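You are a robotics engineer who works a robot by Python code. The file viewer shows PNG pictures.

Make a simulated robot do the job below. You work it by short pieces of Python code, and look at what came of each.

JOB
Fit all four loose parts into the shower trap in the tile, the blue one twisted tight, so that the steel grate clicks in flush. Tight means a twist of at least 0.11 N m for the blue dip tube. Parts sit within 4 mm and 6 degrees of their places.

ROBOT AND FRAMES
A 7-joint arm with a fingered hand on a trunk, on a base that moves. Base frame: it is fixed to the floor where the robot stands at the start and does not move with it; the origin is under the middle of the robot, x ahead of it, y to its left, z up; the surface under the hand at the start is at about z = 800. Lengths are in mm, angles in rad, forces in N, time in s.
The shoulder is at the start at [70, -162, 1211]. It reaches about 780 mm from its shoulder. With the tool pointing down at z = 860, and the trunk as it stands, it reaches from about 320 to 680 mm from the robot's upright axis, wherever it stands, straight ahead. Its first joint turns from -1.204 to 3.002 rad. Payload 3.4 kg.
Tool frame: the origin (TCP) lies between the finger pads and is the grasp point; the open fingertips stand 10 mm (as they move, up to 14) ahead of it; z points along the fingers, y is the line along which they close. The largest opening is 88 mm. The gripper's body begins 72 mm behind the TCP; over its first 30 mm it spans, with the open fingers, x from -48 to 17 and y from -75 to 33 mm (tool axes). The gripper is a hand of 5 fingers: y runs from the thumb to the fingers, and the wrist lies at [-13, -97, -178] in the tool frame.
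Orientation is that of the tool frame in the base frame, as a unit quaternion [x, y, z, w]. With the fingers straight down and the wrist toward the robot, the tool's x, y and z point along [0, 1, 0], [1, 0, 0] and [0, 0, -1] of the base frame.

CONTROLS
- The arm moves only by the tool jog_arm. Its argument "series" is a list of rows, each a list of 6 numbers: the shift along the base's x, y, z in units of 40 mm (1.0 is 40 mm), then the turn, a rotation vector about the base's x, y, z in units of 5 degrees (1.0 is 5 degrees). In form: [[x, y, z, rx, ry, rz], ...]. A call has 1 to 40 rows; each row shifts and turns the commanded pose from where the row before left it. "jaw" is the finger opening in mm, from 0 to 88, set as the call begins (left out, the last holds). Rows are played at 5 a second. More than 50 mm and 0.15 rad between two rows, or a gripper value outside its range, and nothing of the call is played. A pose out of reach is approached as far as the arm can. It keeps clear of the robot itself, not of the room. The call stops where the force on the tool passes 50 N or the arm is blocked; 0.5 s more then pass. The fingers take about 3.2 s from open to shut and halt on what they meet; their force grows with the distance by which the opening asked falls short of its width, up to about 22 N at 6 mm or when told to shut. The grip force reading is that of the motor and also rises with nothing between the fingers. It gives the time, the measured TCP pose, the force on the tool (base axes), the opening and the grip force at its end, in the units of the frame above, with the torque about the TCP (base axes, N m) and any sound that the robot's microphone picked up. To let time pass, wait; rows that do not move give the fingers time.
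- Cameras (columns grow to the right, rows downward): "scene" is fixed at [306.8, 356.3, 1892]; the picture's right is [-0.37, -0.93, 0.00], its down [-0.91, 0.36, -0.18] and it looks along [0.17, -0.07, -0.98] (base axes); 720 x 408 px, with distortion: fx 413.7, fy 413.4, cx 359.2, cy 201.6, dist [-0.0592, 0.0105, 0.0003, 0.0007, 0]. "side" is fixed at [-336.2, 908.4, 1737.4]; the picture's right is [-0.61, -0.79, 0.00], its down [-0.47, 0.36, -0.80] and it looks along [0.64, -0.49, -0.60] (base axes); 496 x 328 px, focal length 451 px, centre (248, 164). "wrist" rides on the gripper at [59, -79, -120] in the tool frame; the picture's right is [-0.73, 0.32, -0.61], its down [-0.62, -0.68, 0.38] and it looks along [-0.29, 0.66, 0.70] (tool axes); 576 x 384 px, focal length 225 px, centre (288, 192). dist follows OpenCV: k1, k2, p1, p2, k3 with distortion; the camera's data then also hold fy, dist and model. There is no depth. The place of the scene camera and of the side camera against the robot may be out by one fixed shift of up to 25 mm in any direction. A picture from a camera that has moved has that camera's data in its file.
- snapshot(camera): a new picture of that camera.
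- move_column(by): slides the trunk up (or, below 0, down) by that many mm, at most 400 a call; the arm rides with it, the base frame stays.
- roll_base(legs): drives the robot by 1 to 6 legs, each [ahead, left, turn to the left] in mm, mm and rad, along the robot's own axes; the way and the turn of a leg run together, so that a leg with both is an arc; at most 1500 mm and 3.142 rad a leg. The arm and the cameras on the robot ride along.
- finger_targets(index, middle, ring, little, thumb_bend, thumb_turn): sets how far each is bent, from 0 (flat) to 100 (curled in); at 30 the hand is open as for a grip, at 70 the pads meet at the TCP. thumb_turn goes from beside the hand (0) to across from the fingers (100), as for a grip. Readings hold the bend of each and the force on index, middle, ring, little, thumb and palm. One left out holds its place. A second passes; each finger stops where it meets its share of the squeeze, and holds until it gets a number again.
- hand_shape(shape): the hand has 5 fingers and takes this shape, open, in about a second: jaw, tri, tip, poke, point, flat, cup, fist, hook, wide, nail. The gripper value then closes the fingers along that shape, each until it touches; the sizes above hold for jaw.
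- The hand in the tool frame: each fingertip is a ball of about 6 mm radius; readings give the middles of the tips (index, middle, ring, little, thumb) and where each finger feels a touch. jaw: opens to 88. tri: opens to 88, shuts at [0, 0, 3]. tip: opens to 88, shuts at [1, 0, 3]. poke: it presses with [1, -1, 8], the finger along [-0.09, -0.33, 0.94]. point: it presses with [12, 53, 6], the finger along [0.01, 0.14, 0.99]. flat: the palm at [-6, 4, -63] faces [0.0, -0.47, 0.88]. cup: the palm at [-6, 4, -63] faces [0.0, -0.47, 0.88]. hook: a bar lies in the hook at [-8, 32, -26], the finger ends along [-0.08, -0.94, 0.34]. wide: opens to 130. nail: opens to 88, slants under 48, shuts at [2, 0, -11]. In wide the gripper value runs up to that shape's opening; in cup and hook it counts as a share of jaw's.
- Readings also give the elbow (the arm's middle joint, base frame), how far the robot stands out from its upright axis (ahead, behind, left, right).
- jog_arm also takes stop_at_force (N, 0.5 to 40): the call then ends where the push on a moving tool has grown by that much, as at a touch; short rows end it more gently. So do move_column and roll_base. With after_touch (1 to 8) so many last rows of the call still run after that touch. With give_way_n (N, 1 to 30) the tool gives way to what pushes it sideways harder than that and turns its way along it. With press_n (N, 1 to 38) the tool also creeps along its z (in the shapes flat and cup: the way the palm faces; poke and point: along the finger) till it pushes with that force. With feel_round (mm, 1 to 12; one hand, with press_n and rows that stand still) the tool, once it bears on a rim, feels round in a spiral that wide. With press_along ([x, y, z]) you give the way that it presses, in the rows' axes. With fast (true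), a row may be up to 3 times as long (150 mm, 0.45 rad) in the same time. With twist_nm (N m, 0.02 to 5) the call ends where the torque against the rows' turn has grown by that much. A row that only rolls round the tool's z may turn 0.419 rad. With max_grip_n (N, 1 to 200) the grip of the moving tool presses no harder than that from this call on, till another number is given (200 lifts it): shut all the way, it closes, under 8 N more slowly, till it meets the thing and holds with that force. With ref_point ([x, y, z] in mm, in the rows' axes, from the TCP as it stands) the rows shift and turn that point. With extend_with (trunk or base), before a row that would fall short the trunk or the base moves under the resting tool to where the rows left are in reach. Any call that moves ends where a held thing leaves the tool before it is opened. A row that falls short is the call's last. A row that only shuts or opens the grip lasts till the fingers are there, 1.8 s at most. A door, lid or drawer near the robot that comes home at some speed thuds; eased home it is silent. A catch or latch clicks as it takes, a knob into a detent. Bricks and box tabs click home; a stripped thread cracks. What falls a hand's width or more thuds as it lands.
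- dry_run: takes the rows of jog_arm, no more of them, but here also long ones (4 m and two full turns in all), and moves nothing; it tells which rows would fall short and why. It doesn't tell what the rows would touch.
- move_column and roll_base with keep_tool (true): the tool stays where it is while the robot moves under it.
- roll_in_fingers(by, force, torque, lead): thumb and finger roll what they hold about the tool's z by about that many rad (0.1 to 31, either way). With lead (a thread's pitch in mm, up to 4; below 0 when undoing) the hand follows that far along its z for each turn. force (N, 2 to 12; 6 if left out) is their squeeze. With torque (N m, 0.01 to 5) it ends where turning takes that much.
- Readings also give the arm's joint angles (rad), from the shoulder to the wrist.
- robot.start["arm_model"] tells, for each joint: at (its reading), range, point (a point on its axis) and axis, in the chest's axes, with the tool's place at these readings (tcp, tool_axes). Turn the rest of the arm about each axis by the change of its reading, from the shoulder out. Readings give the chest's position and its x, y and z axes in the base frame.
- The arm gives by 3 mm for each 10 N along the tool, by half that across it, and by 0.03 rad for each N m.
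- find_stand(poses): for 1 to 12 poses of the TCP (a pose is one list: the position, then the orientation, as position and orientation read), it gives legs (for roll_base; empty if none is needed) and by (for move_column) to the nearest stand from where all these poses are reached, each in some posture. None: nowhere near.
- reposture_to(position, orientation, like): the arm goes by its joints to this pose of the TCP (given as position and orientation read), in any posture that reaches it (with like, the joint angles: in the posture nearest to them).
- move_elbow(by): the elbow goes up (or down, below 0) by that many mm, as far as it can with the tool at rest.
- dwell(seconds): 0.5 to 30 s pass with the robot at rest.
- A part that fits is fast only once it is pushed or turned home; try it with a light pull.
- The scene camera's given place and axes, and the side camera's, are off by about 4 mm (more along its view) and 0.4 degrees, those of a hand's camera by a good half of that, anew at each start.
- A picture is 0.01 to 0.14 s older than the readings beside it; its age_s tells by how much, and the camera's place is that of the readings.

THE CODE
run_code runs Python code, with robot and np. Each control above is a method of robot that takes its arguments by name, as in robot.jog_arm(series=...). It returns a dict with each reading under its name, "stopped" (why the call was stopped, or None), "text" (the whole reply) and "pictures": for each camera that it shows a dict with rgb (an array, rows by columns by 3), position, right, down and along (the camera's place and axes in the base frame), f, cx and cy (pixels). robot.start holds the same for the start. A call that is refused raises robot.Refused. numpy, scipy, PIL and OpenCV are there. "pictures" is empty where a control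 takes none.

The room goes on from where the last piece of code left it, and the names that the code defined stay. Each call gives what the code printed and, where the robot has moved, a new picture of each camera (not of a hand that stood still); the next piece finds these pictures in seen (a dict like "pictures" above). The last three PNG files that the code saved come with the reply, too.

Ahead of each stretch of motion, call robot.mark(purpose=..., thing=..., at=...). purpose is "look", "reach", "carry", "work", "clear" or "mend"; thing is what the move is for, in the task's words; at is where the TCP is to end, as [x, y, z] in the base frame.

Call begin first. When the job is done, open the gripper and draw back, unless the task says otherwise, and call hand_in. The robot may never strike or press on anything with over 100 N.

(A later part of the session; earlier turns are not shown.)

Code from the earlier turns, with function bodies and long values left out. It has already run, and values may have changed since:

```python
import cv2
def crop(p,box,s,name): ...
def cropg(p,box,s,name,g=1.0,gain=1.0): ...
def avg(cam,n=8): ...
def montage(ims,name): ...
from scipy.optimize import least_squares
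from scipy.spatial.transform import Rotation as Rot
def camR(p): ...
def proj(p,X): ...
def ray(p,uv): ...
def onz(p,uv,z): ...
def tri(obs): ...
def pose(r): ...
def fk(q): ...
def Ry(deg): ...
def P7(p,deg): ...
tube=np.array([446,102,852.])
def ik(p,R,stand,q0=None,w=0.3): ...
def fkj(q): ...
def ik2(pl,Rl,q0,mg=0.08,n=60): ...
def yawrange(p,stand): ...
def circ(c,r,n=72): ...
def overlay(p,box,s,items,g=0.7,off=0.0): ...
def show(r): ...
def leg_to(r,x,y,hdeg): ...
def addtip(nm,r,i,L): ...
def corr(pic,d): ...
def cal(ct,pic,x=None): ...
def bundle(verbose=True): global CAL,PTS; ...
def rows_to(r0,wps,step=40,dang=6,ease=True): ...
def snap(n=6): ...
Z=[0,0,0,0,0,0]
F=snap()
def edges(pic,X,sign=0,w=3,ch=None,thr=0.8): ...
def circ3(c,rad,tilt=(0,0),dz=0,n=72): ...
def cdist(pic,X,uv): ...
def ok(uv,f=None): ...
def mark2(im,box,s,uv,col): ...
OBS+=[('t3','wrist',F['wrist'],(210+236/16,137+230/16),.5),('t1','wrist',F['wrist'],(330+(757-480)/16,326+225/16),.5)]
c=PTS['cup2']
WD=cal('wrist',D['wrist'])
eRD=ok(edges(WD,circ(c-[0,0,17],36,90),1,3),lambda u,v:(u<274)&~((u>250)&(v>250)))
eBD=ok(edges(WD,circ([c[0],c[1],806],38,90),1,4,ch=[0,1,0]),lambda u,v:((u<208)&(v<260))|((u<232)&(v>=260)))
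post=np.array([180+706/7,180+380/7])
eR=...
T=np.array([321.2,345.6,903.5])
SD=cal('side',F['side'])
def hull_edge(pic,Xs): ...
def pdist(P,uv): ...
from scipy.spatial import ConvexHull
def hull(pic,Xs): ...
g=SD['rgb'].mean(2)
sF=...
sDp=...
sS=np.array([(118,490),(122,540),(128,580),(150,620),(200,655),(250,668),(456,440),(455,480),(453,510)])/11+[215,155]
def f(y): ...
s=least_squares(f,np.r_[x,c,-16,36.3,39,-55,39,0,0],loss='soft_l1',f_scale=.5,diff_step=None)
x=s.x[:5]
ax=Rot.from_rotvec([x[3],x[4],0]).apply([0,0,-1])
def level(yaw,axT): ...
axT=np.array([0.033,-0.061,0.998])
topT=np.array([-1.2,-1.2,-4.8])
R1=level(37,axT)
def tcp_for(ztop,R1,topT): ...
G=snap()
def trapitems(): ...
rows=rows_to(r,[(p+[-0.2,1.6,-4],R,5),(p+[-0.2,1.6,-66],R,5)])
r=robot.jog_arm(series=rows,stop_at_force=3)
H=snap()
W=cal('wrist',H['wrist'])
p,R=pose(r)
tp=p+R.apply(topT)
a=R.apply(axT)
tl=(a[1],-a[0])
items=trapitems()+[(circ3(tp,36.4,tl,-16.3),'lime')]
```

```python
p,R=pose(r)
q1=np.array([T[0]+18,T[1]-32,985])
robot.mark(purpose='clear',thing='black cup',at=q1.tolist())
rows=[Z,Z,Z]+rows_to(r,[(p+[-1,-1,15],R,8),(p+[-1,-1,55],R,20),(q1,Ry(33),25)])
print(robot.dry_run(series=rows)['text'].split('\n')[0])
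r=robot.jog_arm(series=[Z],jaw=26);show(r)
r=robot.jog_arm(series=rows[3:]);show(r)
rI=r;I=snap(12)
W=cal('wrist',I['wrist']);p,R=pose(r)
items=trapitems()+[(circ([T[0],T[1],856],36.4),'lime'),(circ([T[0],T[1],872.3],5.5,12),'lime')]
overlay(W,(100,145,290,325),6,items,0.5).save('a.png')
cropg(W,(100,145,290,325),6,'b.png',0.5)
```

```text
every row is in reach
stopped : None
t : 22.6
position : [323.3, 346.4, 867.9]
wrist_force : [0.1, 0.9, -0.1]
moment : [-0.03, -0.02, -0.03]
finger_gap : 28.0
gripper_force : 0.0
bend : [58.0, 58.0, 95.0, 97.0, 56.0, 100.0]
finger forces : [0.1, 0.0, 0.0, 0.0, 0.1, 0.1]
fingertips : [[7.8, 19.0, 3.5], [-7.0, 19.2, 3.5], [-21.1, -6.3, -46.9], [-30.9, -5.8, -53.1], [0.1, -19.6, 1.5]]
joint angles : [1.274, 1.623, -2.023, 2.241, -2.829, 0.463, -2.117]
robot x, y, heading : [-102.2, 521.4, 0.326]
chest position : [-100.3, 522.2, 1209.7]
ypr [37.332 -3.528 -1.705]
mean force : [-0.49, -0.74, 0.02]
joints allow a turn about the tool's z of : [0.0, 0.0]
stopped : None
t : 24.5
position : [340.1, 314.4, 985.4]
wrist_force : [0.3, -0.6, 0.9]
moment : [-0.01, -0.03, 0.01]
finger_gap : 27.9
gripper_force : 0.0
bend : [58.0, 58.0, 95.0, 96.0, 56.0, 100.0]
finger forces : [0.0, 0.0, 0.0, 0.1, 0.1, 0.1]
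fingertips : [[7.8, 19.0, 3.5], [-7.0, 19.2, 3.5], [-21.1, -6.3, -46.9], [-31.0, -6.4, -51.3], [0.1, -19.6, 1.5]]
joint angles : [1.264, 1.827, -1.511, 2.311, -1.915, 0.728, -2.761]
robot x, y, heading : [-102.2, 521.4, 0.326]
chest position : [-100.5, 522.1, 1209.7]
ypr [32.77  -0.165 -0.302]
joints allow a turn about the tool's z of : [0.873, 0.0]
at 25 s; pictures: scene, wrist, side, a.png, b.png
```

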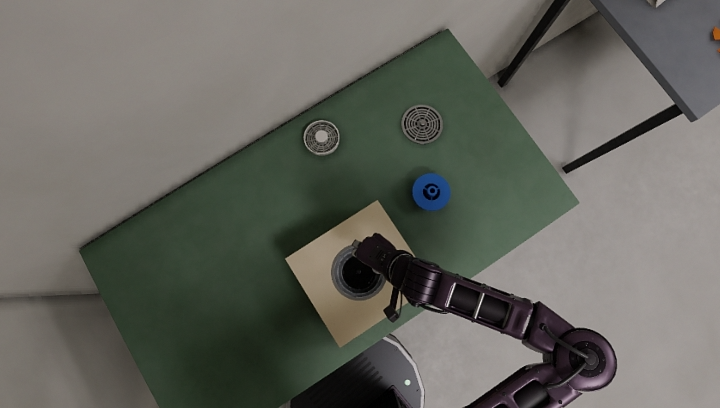

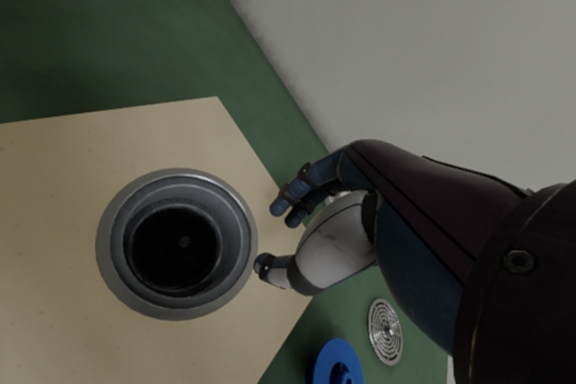

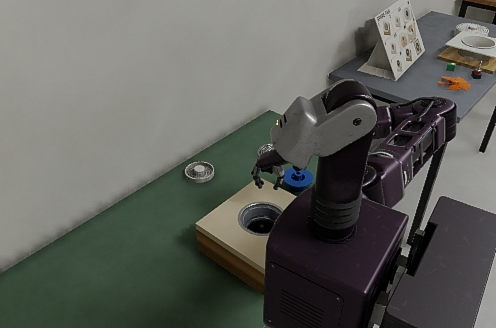

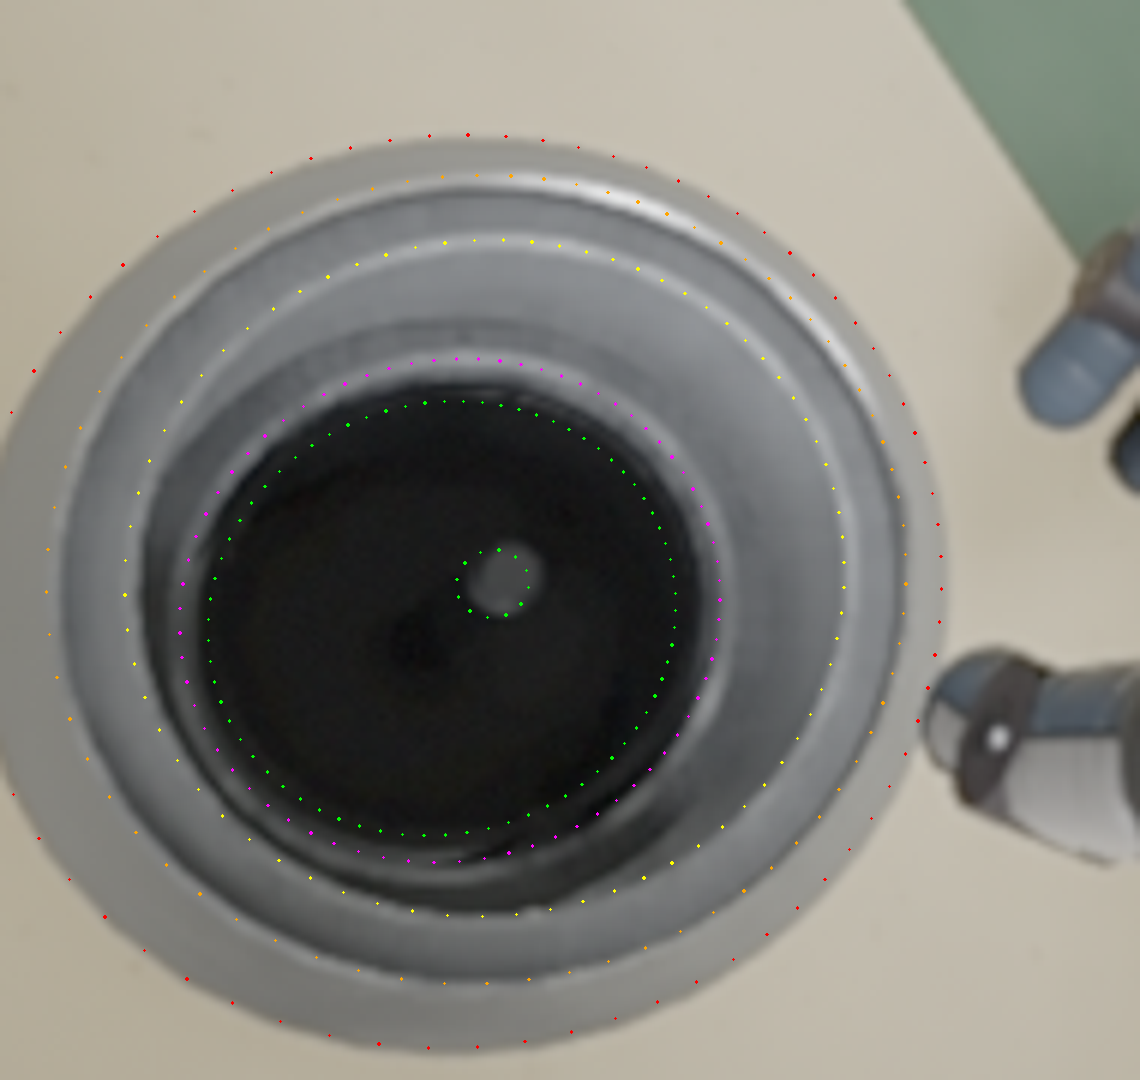

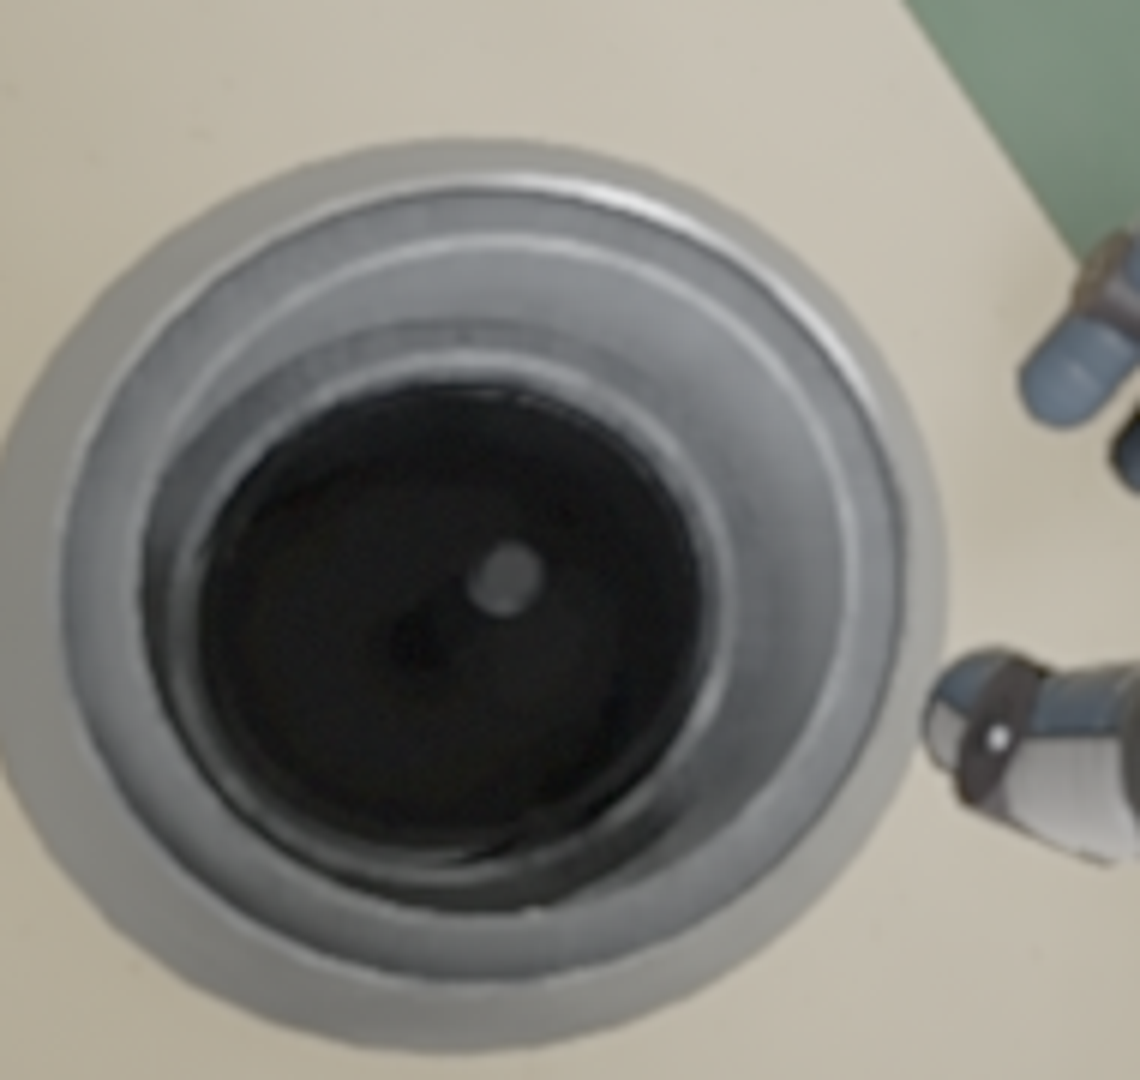

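```python
items=[(circ([T[0],T[1],872.3],5.5,12),'lime'),(circ(T,65),'red'),(circ([T[0],T[1],856],39),'lime')]
montage([overlay(cal('scene',I['scene']),(325,238,393,306),10,items,0.5),overlay(cal('side',I['side']),(230,186,296,252),10,items,0.5)],'a.png')
cropg(W,(295,290,415,384),9,'b.png',0.6)
for nm,pic in [('F',F),('G',G),('H',H),('I',I)]:
    Wp=cal('wrist',pic['wrist'])
    e=ok(edges(Wp,circ(T,65,120),1,7 if nm=='H' else 3,ch=[1,0,-1],thr=2))
    s=least_squares(lambda x:cdist(Wp,circ(x,65,180),e),T,loss='cauchy',f_scale=.3);print(nm,s.x,len(e),np.median(abs(s.fun)))
for stand in [(-130,340,19,1211),(-150,300,19,1211),(-120,240,19,1211),(-80,180,19,1211),(-40,130,19,1211)]:
    print('stand',stand)
    for nm,p_ in [('trap',T-[0,0,25]),('trapH',T+[0,0,80]),('tube',tube),('tubeH',tube+[0,0,110])]:
        print('  ',nm,*yawrange(p_,stand))
```

```text
F [321.062 345.778 904.056] 48 0.09249266256574472
G [320.718 345.281 903.057] 94 0.11599182016753692
H [319.924 343.351 903.022] 74 0.16437188198864341
I [321.398 344.551 904.512] 117 0.10372455131653577
stand (-130, 340, 19, 1211)
   trap [ 428. -142.] [[-80, -50], [-20, 70]]
   trapH [ 428. -142.] [[-60, 70]]
   tube [ 467. -413.] [[-100, 20]]
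   tubeH [ 467. -413.] [[-50, 20]]
stand (-150, 300, 19, 1211)
   trap [ 460. -110.] [[-70, 70]]
   trapH [ 460. -110.] [[-60, 70]]
   tube [ 499. -381.] [[-100, 30]]
   tubeH [ 499. -381.] [[-60, 20]]
stand (-120, 240, 19, 1211)
   trap [452. -44.] [[-70, 80]]
   trapH [452. -44.] [[-70, 80]]
   tube [ 490. -315.] [[-90, 40]]
   tubeH [ 490. -315.] [[-50, 40]]
stand (-80, 180, 19, 1211)
   trap [433.  26.] [[-70, 90]]
   trapH [433.  26.] [[-70, 90]]
   tube [ 472. -245.] [[-80, 50]]
   tubeH [ 472. -245.] [[-40, 50]]
stand (-40, 130, 19, 1211)
   trap [412.  86.] [[-20, 100]]
   trapH [412.  86.] [[-30, 90]]
   tube [ 450. -185.] [[-80, 70]]
   tubeH [ 450. -185.] [[-40, 60]]
at 25 s; pictures: a.png, b.png
```

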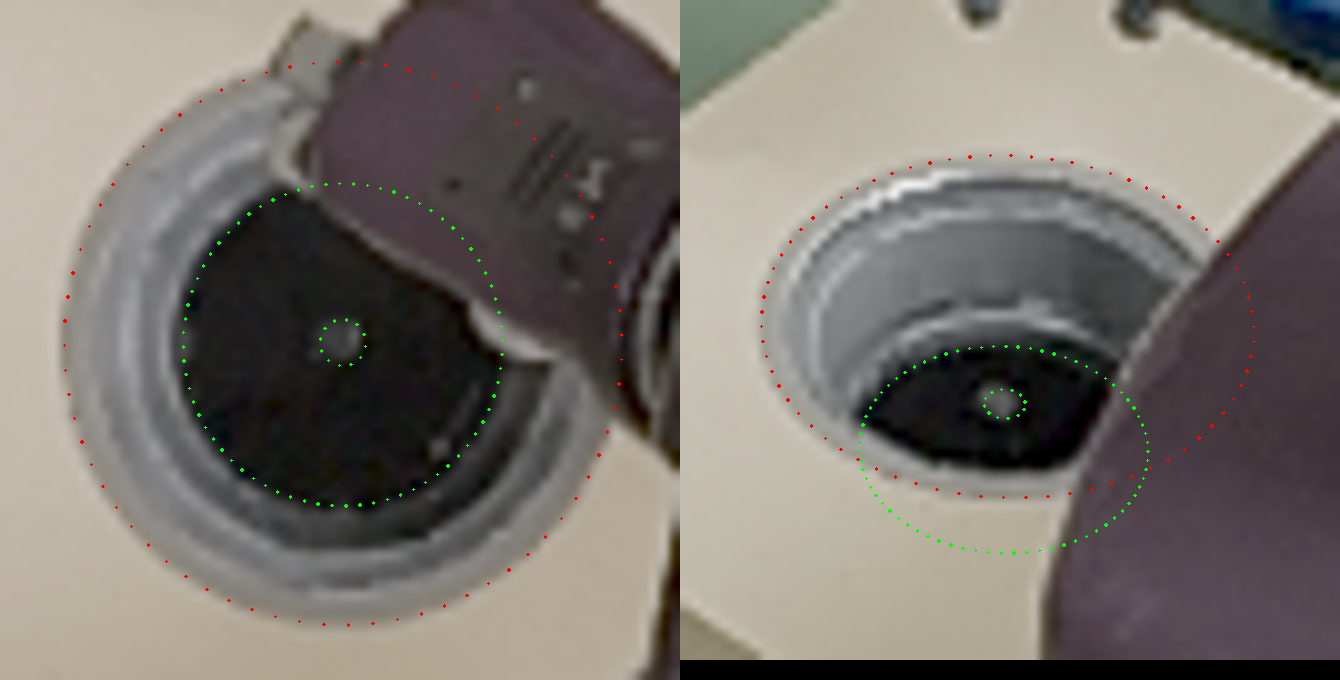

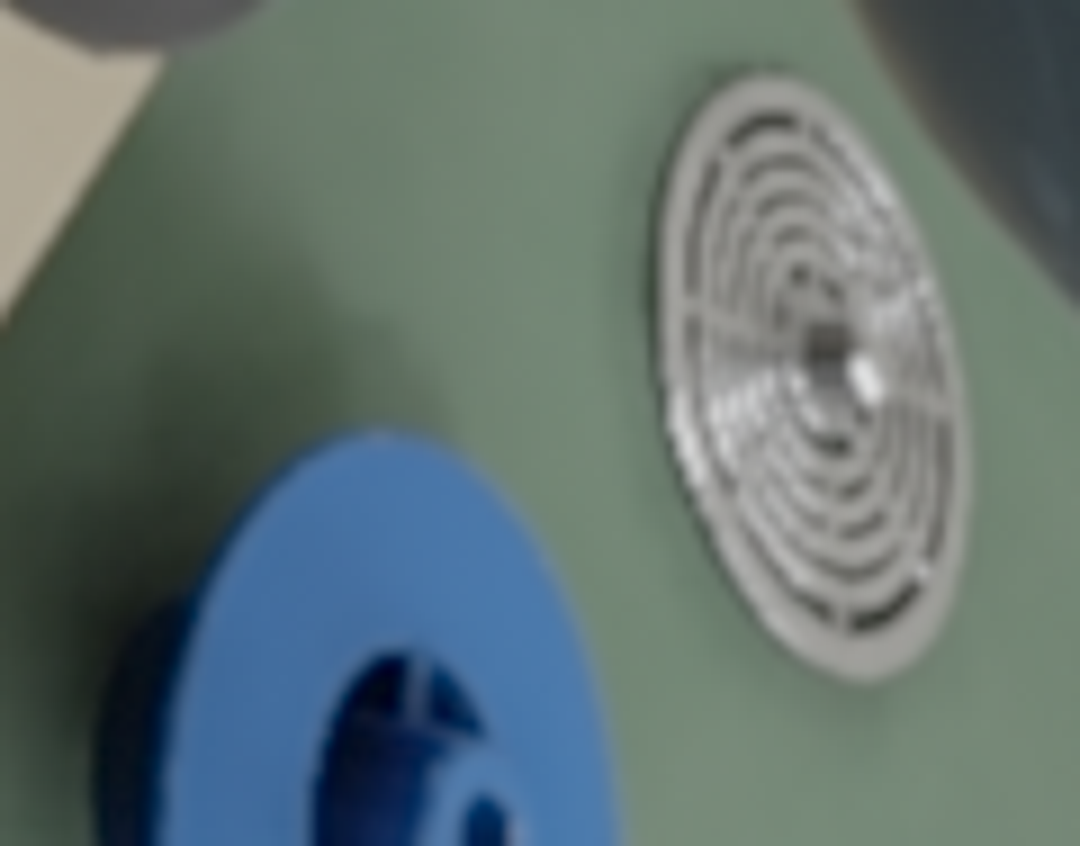

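```python
T=np.array([321.0,345.0,903.6])
hb=PTS['hub'].copy()
robot.mark(purpose='reach',thing='blue dip tube',at=[float(hb[0]),float(hb[1]),856])
r=robot.roll_base(legs=[leg_to(r,-100,225,28)]);show(r)
rJ=r;J=snap(10)
W=cal('wrist',J['wrist']);p,R=pose(r)
items=[(circ(hb,12,24),'red'),(circ(hb-[0,0,14],48),'yellow')]
print(proj(W,hb))
overlay(W,(170,150,300,280),8,items,0.55).save('a.png')
montage([overlay(cal('scene',J['scene']),(405,165,460,220),12,items,0.6),overlay(cal('side',J['side']),(270,152,325,207),12,items,0.6)],'b.png')
```

```text
stopped : None
t : 26.8
position : [371.7, 94.0, 985.9]
wrist_force : [-0.7, 0.4, -1.0]
moment : [-0.04, 0.0, -0.03]
finger_gap : 27.9
gripper_force : 0.0
bend : [58.0, 58.0, 95.0, 96.0, 56.0, 100.0]
finger forces : [0.1, 0.0, 0.1, 0.0, 0.0, 0.0]
fingertips : [[7.8, 19.0, 3.5], [-7.0, 19.2, 3.5], [-21.1, -6.3, -46.9], [-31.0, -6.4, -51.3], [0.1, -19.6, 1.5]]
joint angles : [1.264, 1.826, -1.508, 2.314, -1.916, 0.737, -2.758]
robot x, y, heading : [-96.2, 224.8, 0.494]
chest position : [-96.4, 222.8, 1208.1]
ypr [42.353  0.327 -0.395]
[[261.512 241.942]]
at 27 s; pictures: scene, wrist, side, a.png, b.png
```

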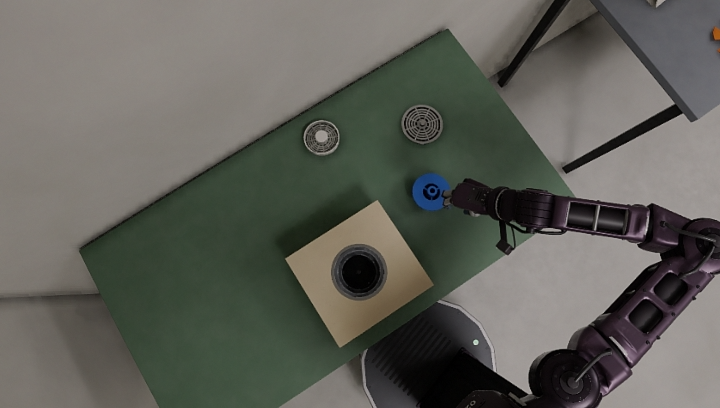

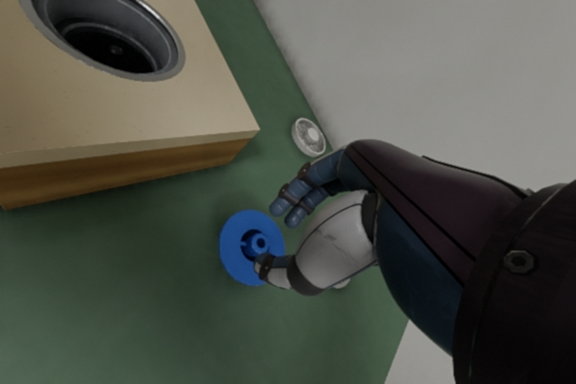

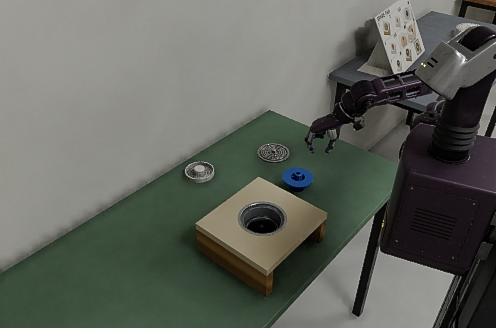

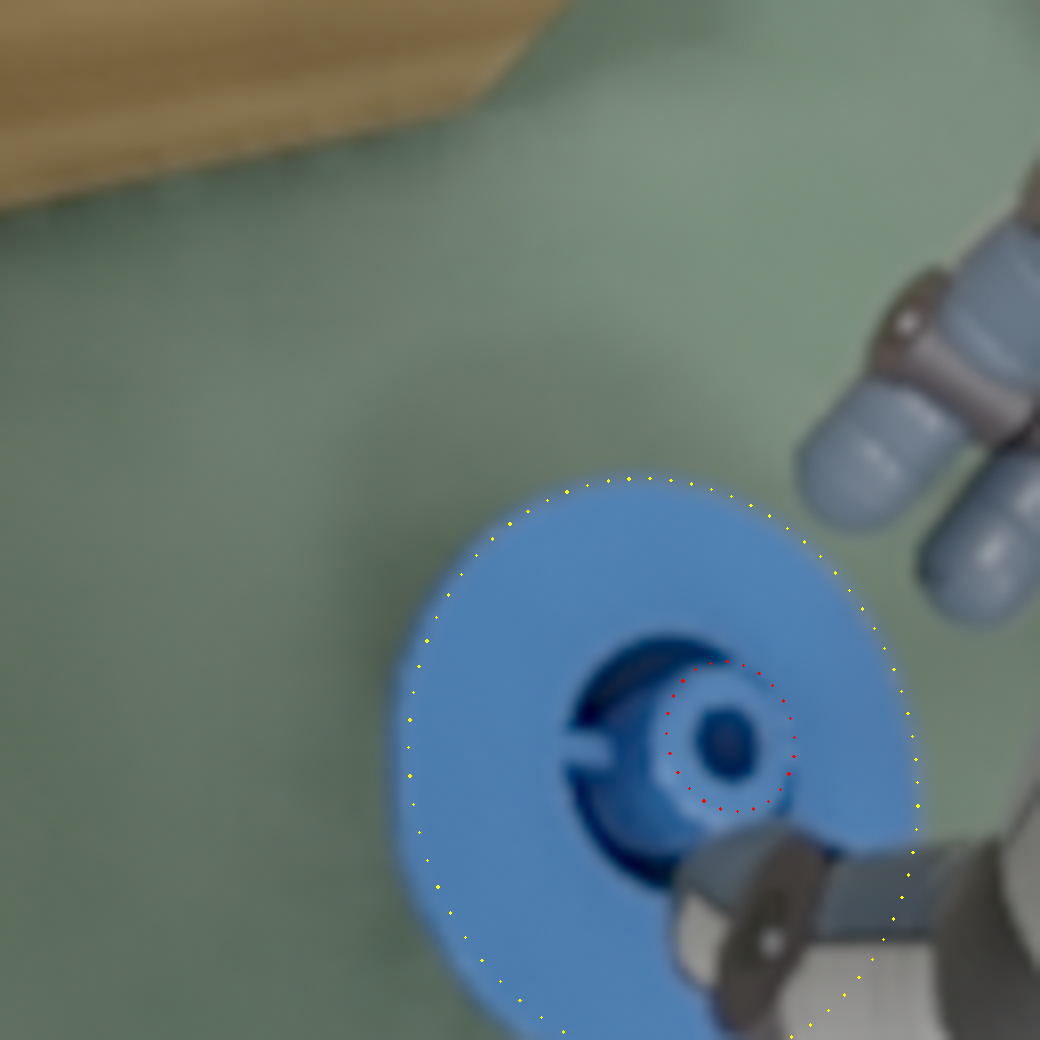

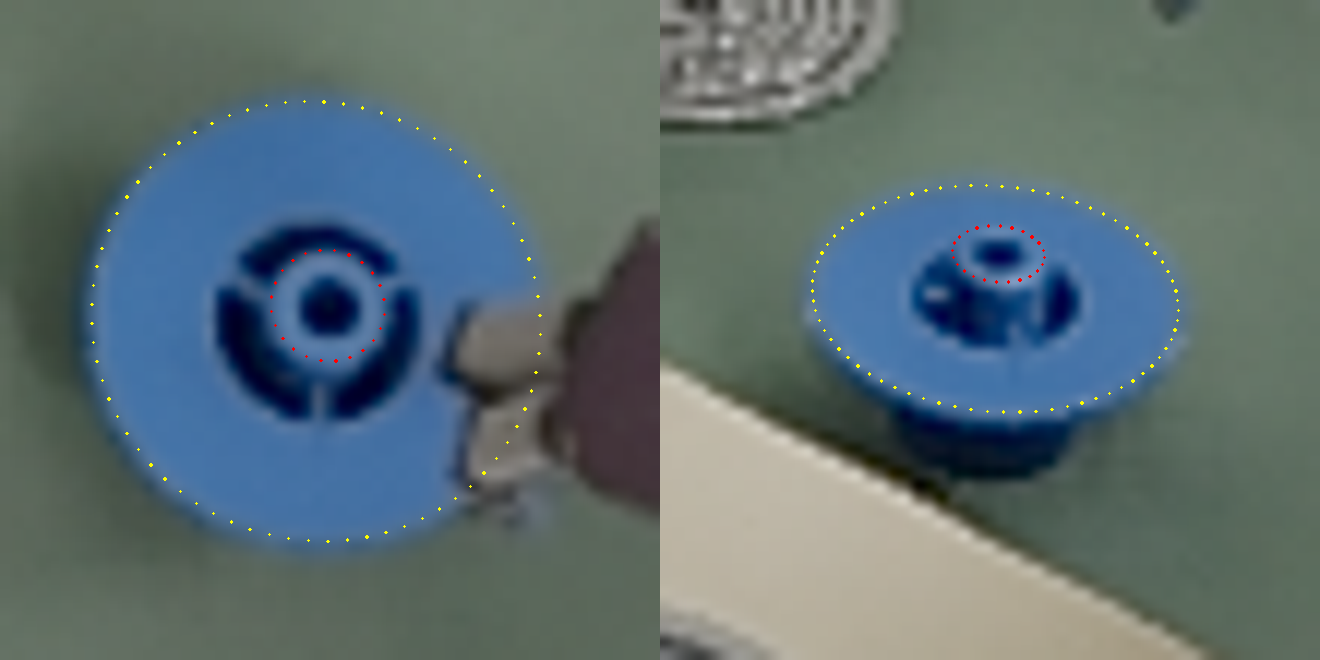

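```python
OBS+=[('hub','wrist',J['wrist'],(170+727/8,150+744/8),.5)]
bundle(False);hb=PTS['hub'].copy();print(hb,PTS['flange'],CAL[15:])
W=cal('wrist',J['wrist'])
e=ok(edges(W,circ(hb-[0,0,14],21.5,60),1,2,thr=3),lambda u,v:(v<258)&(u<258))
s=least_squares(lambda x:cdist(W,circ([hb[0],hb[1],x[0]],x[1],180),e),[846,21.5],loss='cauchy',f_scale=.3);print(s.x,len(e))
for y1 in (25,40):
  for y2 in (40,55,70):
    rows=rows_to(r,[(hb+[0,0,20],Ry(y1)),(hb+[0,0,-4],Ry(y1)),(hb+[0,0,125],Ry(y1)),(T+[0,0,80],Ry(y2)),(T+[0,0,-25],Ry(y2))],step=60,dang=10)
    n=len(rows);rows+=[[0,0,0,0,0,-2]]*14
    print(y1,y2,n,robot.dry_run(series=rows)['text'].split('\n')[0][:200])
```

```text
[445.391  99.075 858.314] [444.443  99.664 845.69 ] [ 1.284  0.45   3.502 -0.     0.003 -0.002]
[843.837  21.549] 25
25 40 14 every row is in reach
25 55 14 every row is in reach
25 70 14 every row is in reach
40 40 14 every row is in reach
40 55 14 every row is in reach
40 70 14 every row is in reach
at 27 s; pictures: scene, wrist, side
```

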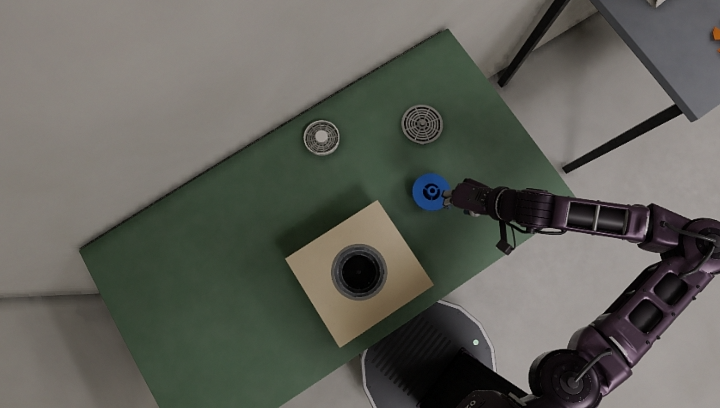

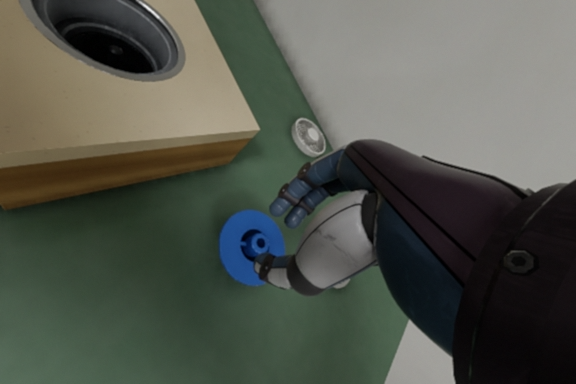

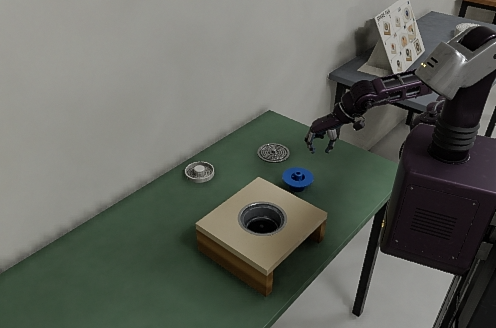

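```python
r=robot.jog_arm(series=rows_to(r,[(hb+[-8,0,45],Ry(38),28),(hb+[0,0,17],Ry(38),14)]),jaw=46);show(r)
rK=r;K=snap(8)
W=cal('wrist',K['wrist']);p,R=pose(r);tp=p+R.apply(r['fingertips'])
items=[(circ(hb,12,24),'red'),(circ(hb,6,24),'red'),(circ(hb-[0,0,14],49),'yellow'),(circ(hb-[0,0,14],21.5),'yellow'),(tp,'red')]
overlay(W,(175,160,335,330),6,items,0.55).save('a.png')
```

```text
stopped : None
t : 28.5
position : [447.1, 99.9, 875.5]
wrist_force : [0.0, 0.7, -0.4]
moment : [-0.03, -0.03, -0.05]
finger_gap : 45.1
gripper_force : 0.0
bend : [49.0, 49.0, 95.0, 96.0, 50.0, 100.0]
finger forces : [0.1, 0.0, 0.0, 0.0, 0.0, 0.0]
fingertips : [[7.8, 29.0, 2.6], [-7.4, 29.3, 2.7], [-21.1, -6.3, -46.9], [-31.0, -6.4, -51.3], [0.5, -30.0, 1.6]]
joint angles : [1.107, 1.513, -1.66, 1.909, -2.196, 0.466, -2.56]
robot x, y, heading : [-96.2, 224.8, 0.494]
chest position : [-94.4, 221.6, 1209.4]
ypr [38.305 -0.203 -0.156]
joints allow a turn about the tool's z of : [1.222, 0.0]
at 29 s; pictures: scene, wrist, side, a.png
```

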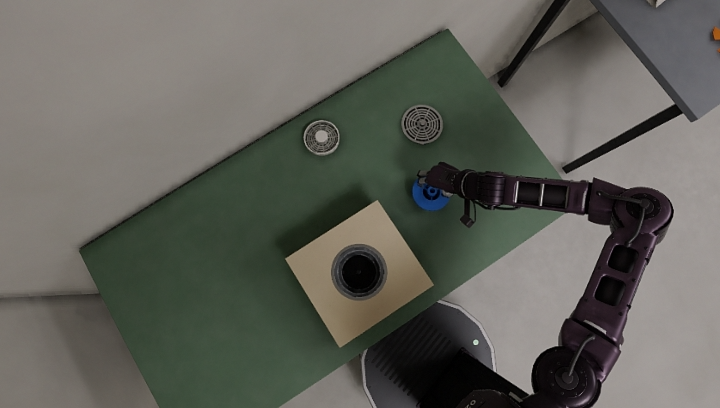

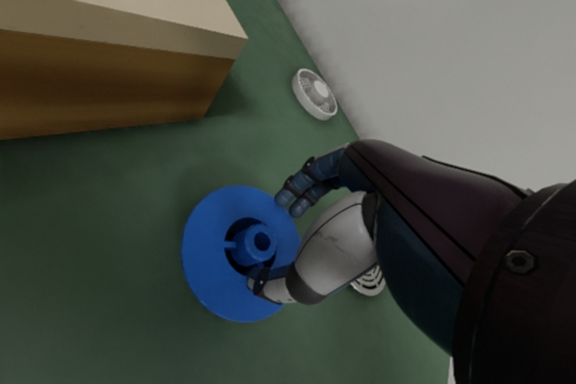

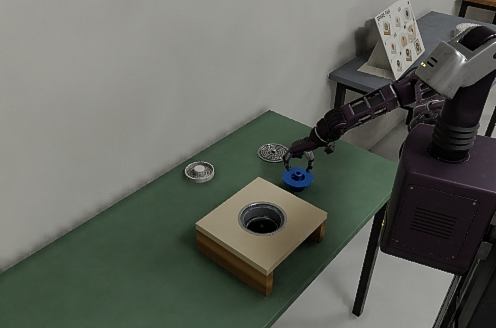

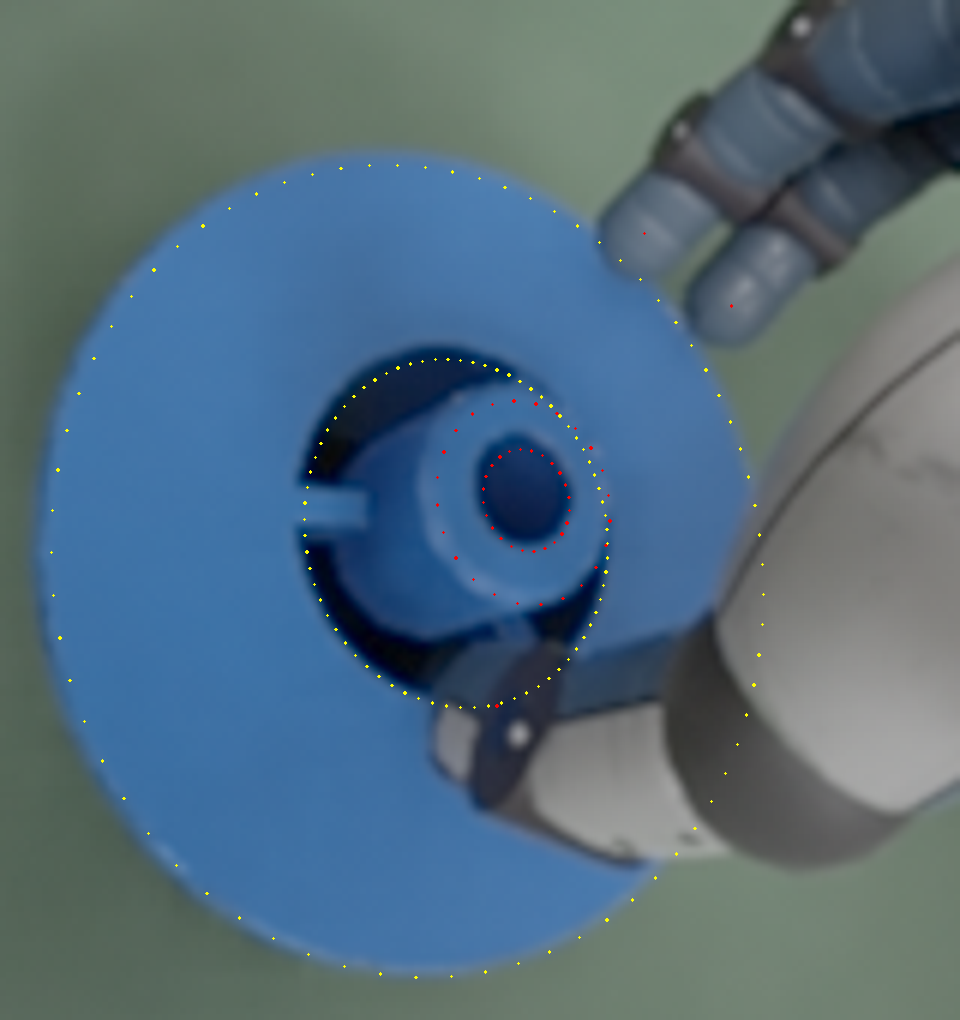

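```python
OBS+=[('hub','wrist',K['wrist'],(175+522/6,160+488/6),.5)]
bundle(False);hb=PTS['hub'].copy();print(hb)
W=cal('wrist',K['wrist'])
h2=onz(W,(175+522/6,160+488/6),859);print(h2)
eK=ok(edges(W,circ(h2-[0,0,14],21.5,60),1,2,thr=3),lambda u,v:(v<270)&(u<250))
s=least_squares(lambda x:cdist(W,circ([h2[0],h2[1],x[0]],x[1],180),eK),[846,21.5],loss='cauchy',f_scale=.3);print(s.x,len(eK))
zf=s.x[0]
g=np.array([h2[0],h2[1],float(np.clip(zf,843.5,846))+10])
r=robot.jog_arm(series=rows_to(r,[(g+[0,0,10],Ry(38),5),(g,Ry(38),5)]),stop_at_force=2.5);show(r)
rL=r;L=snap(6)
W=cal('wrist',L['wrist']);p,R=pose(r);tp=p+R.apply(r['fingertips'])
items=[(circ(h2,12.5,24),'red'),(circ(h2,6.5,24),'red'),(circ(h2-[0,0,14],49),'yellow'),(circ(h2-[0,0,14],21.5),'yellow'),(tp,'red')]
overlay(W,(185,150,345,320),6,items,0.55).save('a.png')
```

```text
[444.924 100.129 858.921]
[444.827 100.49  859.   ]
[845.019  21.903] 22
stopped : None
t : 30.0
position : [444.8, 98.0, 855.5]
wrist_force : [-0.9, 0.1, -0.1]
moment : [-0.01, -0.01, -0.02]
finger_gap : 45.1
gripper_force : 0.0
bend : [49.0, 49.0, 95.0, 96.0, 50.0, 100.0]
finger forces : [0.0, 0.0, 0.1, 0.1, 0.1, 0.0]
fingertips : [[7.8, 29.0, 2.6], [-7.4, 29.3, 2.7], [-21.1, -6.3, -46.9], [-31.0, -6.4, -51.3], [0.5, -30.0, 1.6]]
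joint angles : [1.063, 1.484, -1.677, 1.868, -2.257, 0.417, -2.499]
robot x, y, heading : [-96.2, 224.8, 0.494]
chest position : [-94.6, 221.6, 1209.4]
ypr [37.793  0.151  0.309]
joints allow a turn about the tool's z of : [1.222, 0.0]
at 30 s; pictures: scene, wrist, side, a.png
```

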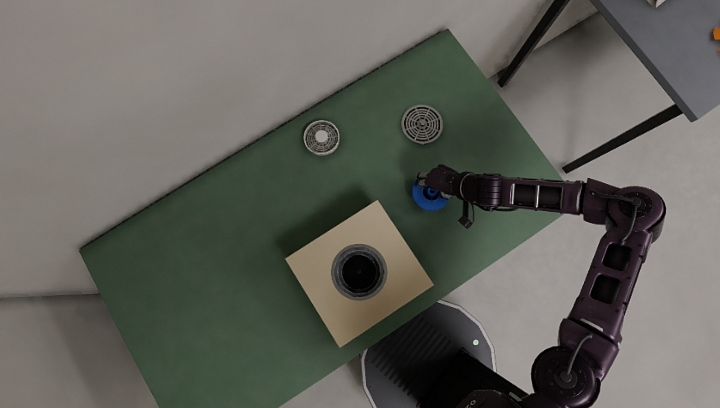

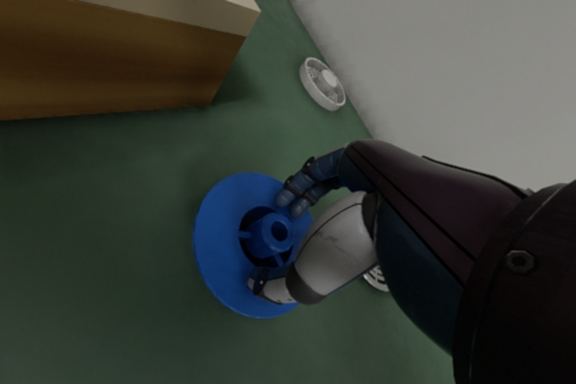

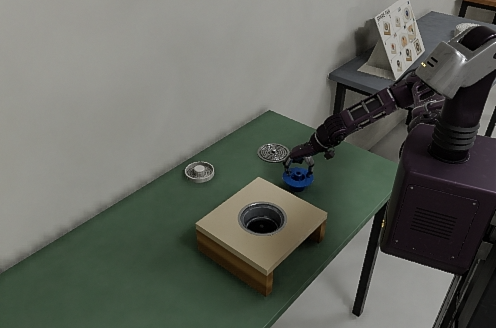

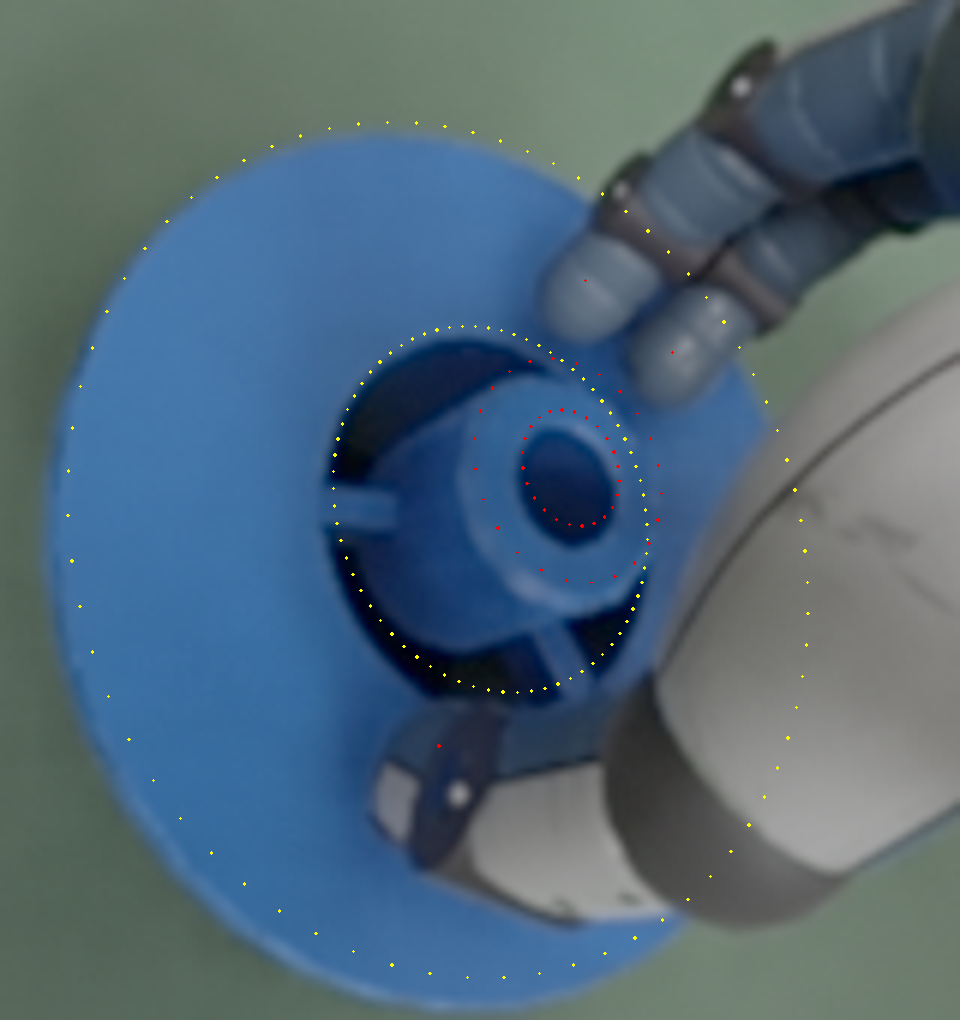

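```python
print(R.inv().apply(onz(W,(279.5,231.3),859)-p))
r=robot.jog_arm(series=[Z],jaw=0,max_grip_n=200);show(r)
rM=r;M=snap(6)
W=cal('wrist',M['wrist']);p,R=pose(r);tp=p+R.apply(r['fingertips'])
h3=onz(W,(279.5,231.3),859)
items=[(circ(h3,12.5,24),'red'),(circ(h3,6.5,24),'red'),(circ(h3-[0,0,14],49),'yellow'),(circ(h3-[0,0,14],21.5),'yellow'),(tp,'red')]
overlay(W,(185,150,345,330),6,items,0.55).save('a.png')
```

```text
[ 1.511 -0.948 -3.489]
stopped : None
t : 32.2
position : [444.9, 98.1, 855.8]
wrist_force : [0.6, -0.1, 0.5]
moment : [-0.02, 0.0, -0.01]
finger_gap : 14.2
gripper_force : 21.8
bend : [65.0, 63.0, 99.0, 100.0, 60.0, 100.0]
finger forces : [10.1, 12.8, 0.0, 0.0, 21.3, 0.0]
fingertips : [[9.8, 10.8, 2.6], [-4.9, 12.1, 2.4], [-20.5, -6.7, -50.9], [-30.1, -5.8, -55.3], [-2.9, -16.8, 1.5]]
joint angles : [1.065, 1.485, -1.676, 1.869, -2.258, 0.417, -2.498]
robot x, y, heading : [-96.2, 224.8, 0.494]
chest position : [-94.6, 221.6, 1209.4]
ypr [37.793  0.151  0.309]
mean force : [-0.01, -0.2, 0.15]
touch : [[8.2, 8.4, 3.5], [-3.1, 11.5, 4.6], None, None, [-1.8, -14.0, 1.6]]
joints allow a turn about the tool's z of : [1.222, 0.0]
at 32 s; pictures: scene, wrist, side, a.png
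```

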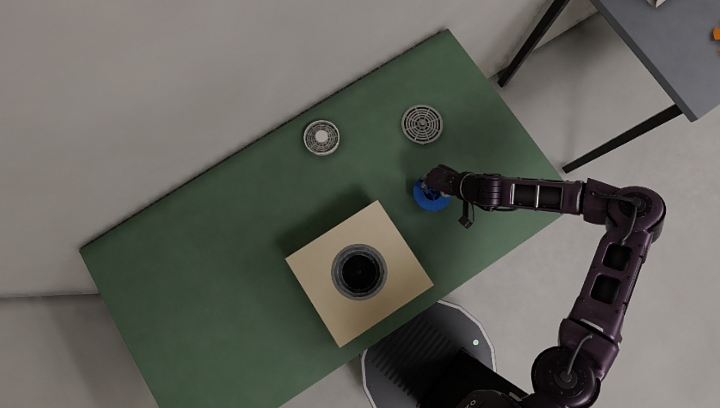

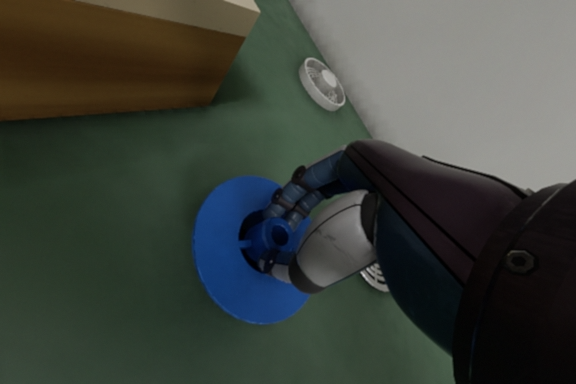

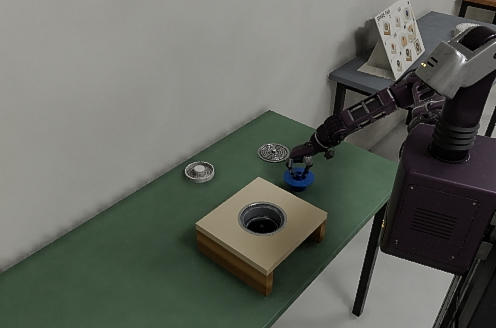

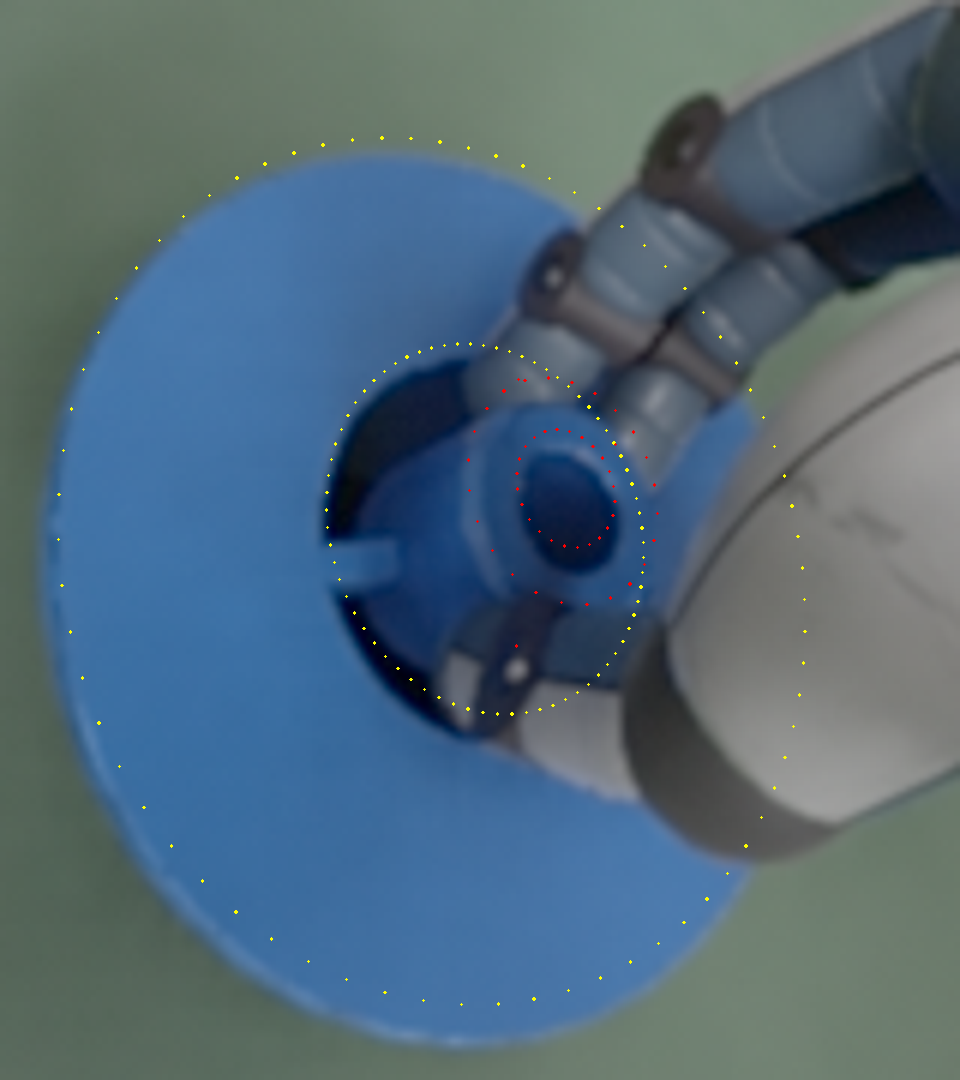

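```python
robot.mark(purpose='carry',thing='blue dip tube',at=[float(T[0]),float(T[1]),880])
p,R=pose(r)
rows=rows_to(r,[(p+[0,0,20],Ry(38),10),(p+[-5,10,85],Ry(42),25),(p+[-25,50,125],Ry(48),30),(T+[15,-25,80],Ry(66),35),(T+[1,2,74],Ry(68),15)])
print(robot.dry_run(series=rows)['text'].split('\n')[0])
r=robot.jog_arm(series=rows);show(r)
rN=r;N=snap(8)
W=cal('wrist',N['wrist']);p,R=pose(r)
overlay(W,(140,160,330,340),6,trapitems(),0.55).save('a.png')
cropg(N['side'],(225,160,300,245),11,'b.png',0.6)
```

```text
every row is in reach
stopped : None
t : 35.8
position : [320.0, 346.9, 978.0]
wrist_force : [0.2, -0.4, 1.0]
moment : [-0.01, -0.04, 0.01]
finger_gap : 14.8
gripper_force : 22.1
bend : [64.0, 64.0, 100.0, 100.0, 60.0, 100.0]
finger forces : [11.5, 11.3, 0.0, 0.0, 20.1, 0.0]
fingertips : [[8.1, 11.9, 3.1], [-9.2, 13.5, 3.0], [-21.0, -4.0, -54.9], [-31.4, -5.8, -58.7], [-2.4, -16.8, 1.8]]
joint angles : [1.321, 0.986, -1.491, 2.285, -2.171, 1.044, -2.426]
robot x, y, heading : [-96.2, 224.8, 0.494]
chest position : [-94.8, 223.0, 1208.9]
ypr [67.987 -0.247 -0.069]
touch : [[5.9, 9.5, 4.0], [-6.0, 10.8, 5.0], None, None, [-1.1, -13.7, 2.5]]
joints allow a turn about the tool's z of : [5.585, -0.349]
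at 36 s; pictures: scene, wrist, side, a.png, b.png
```

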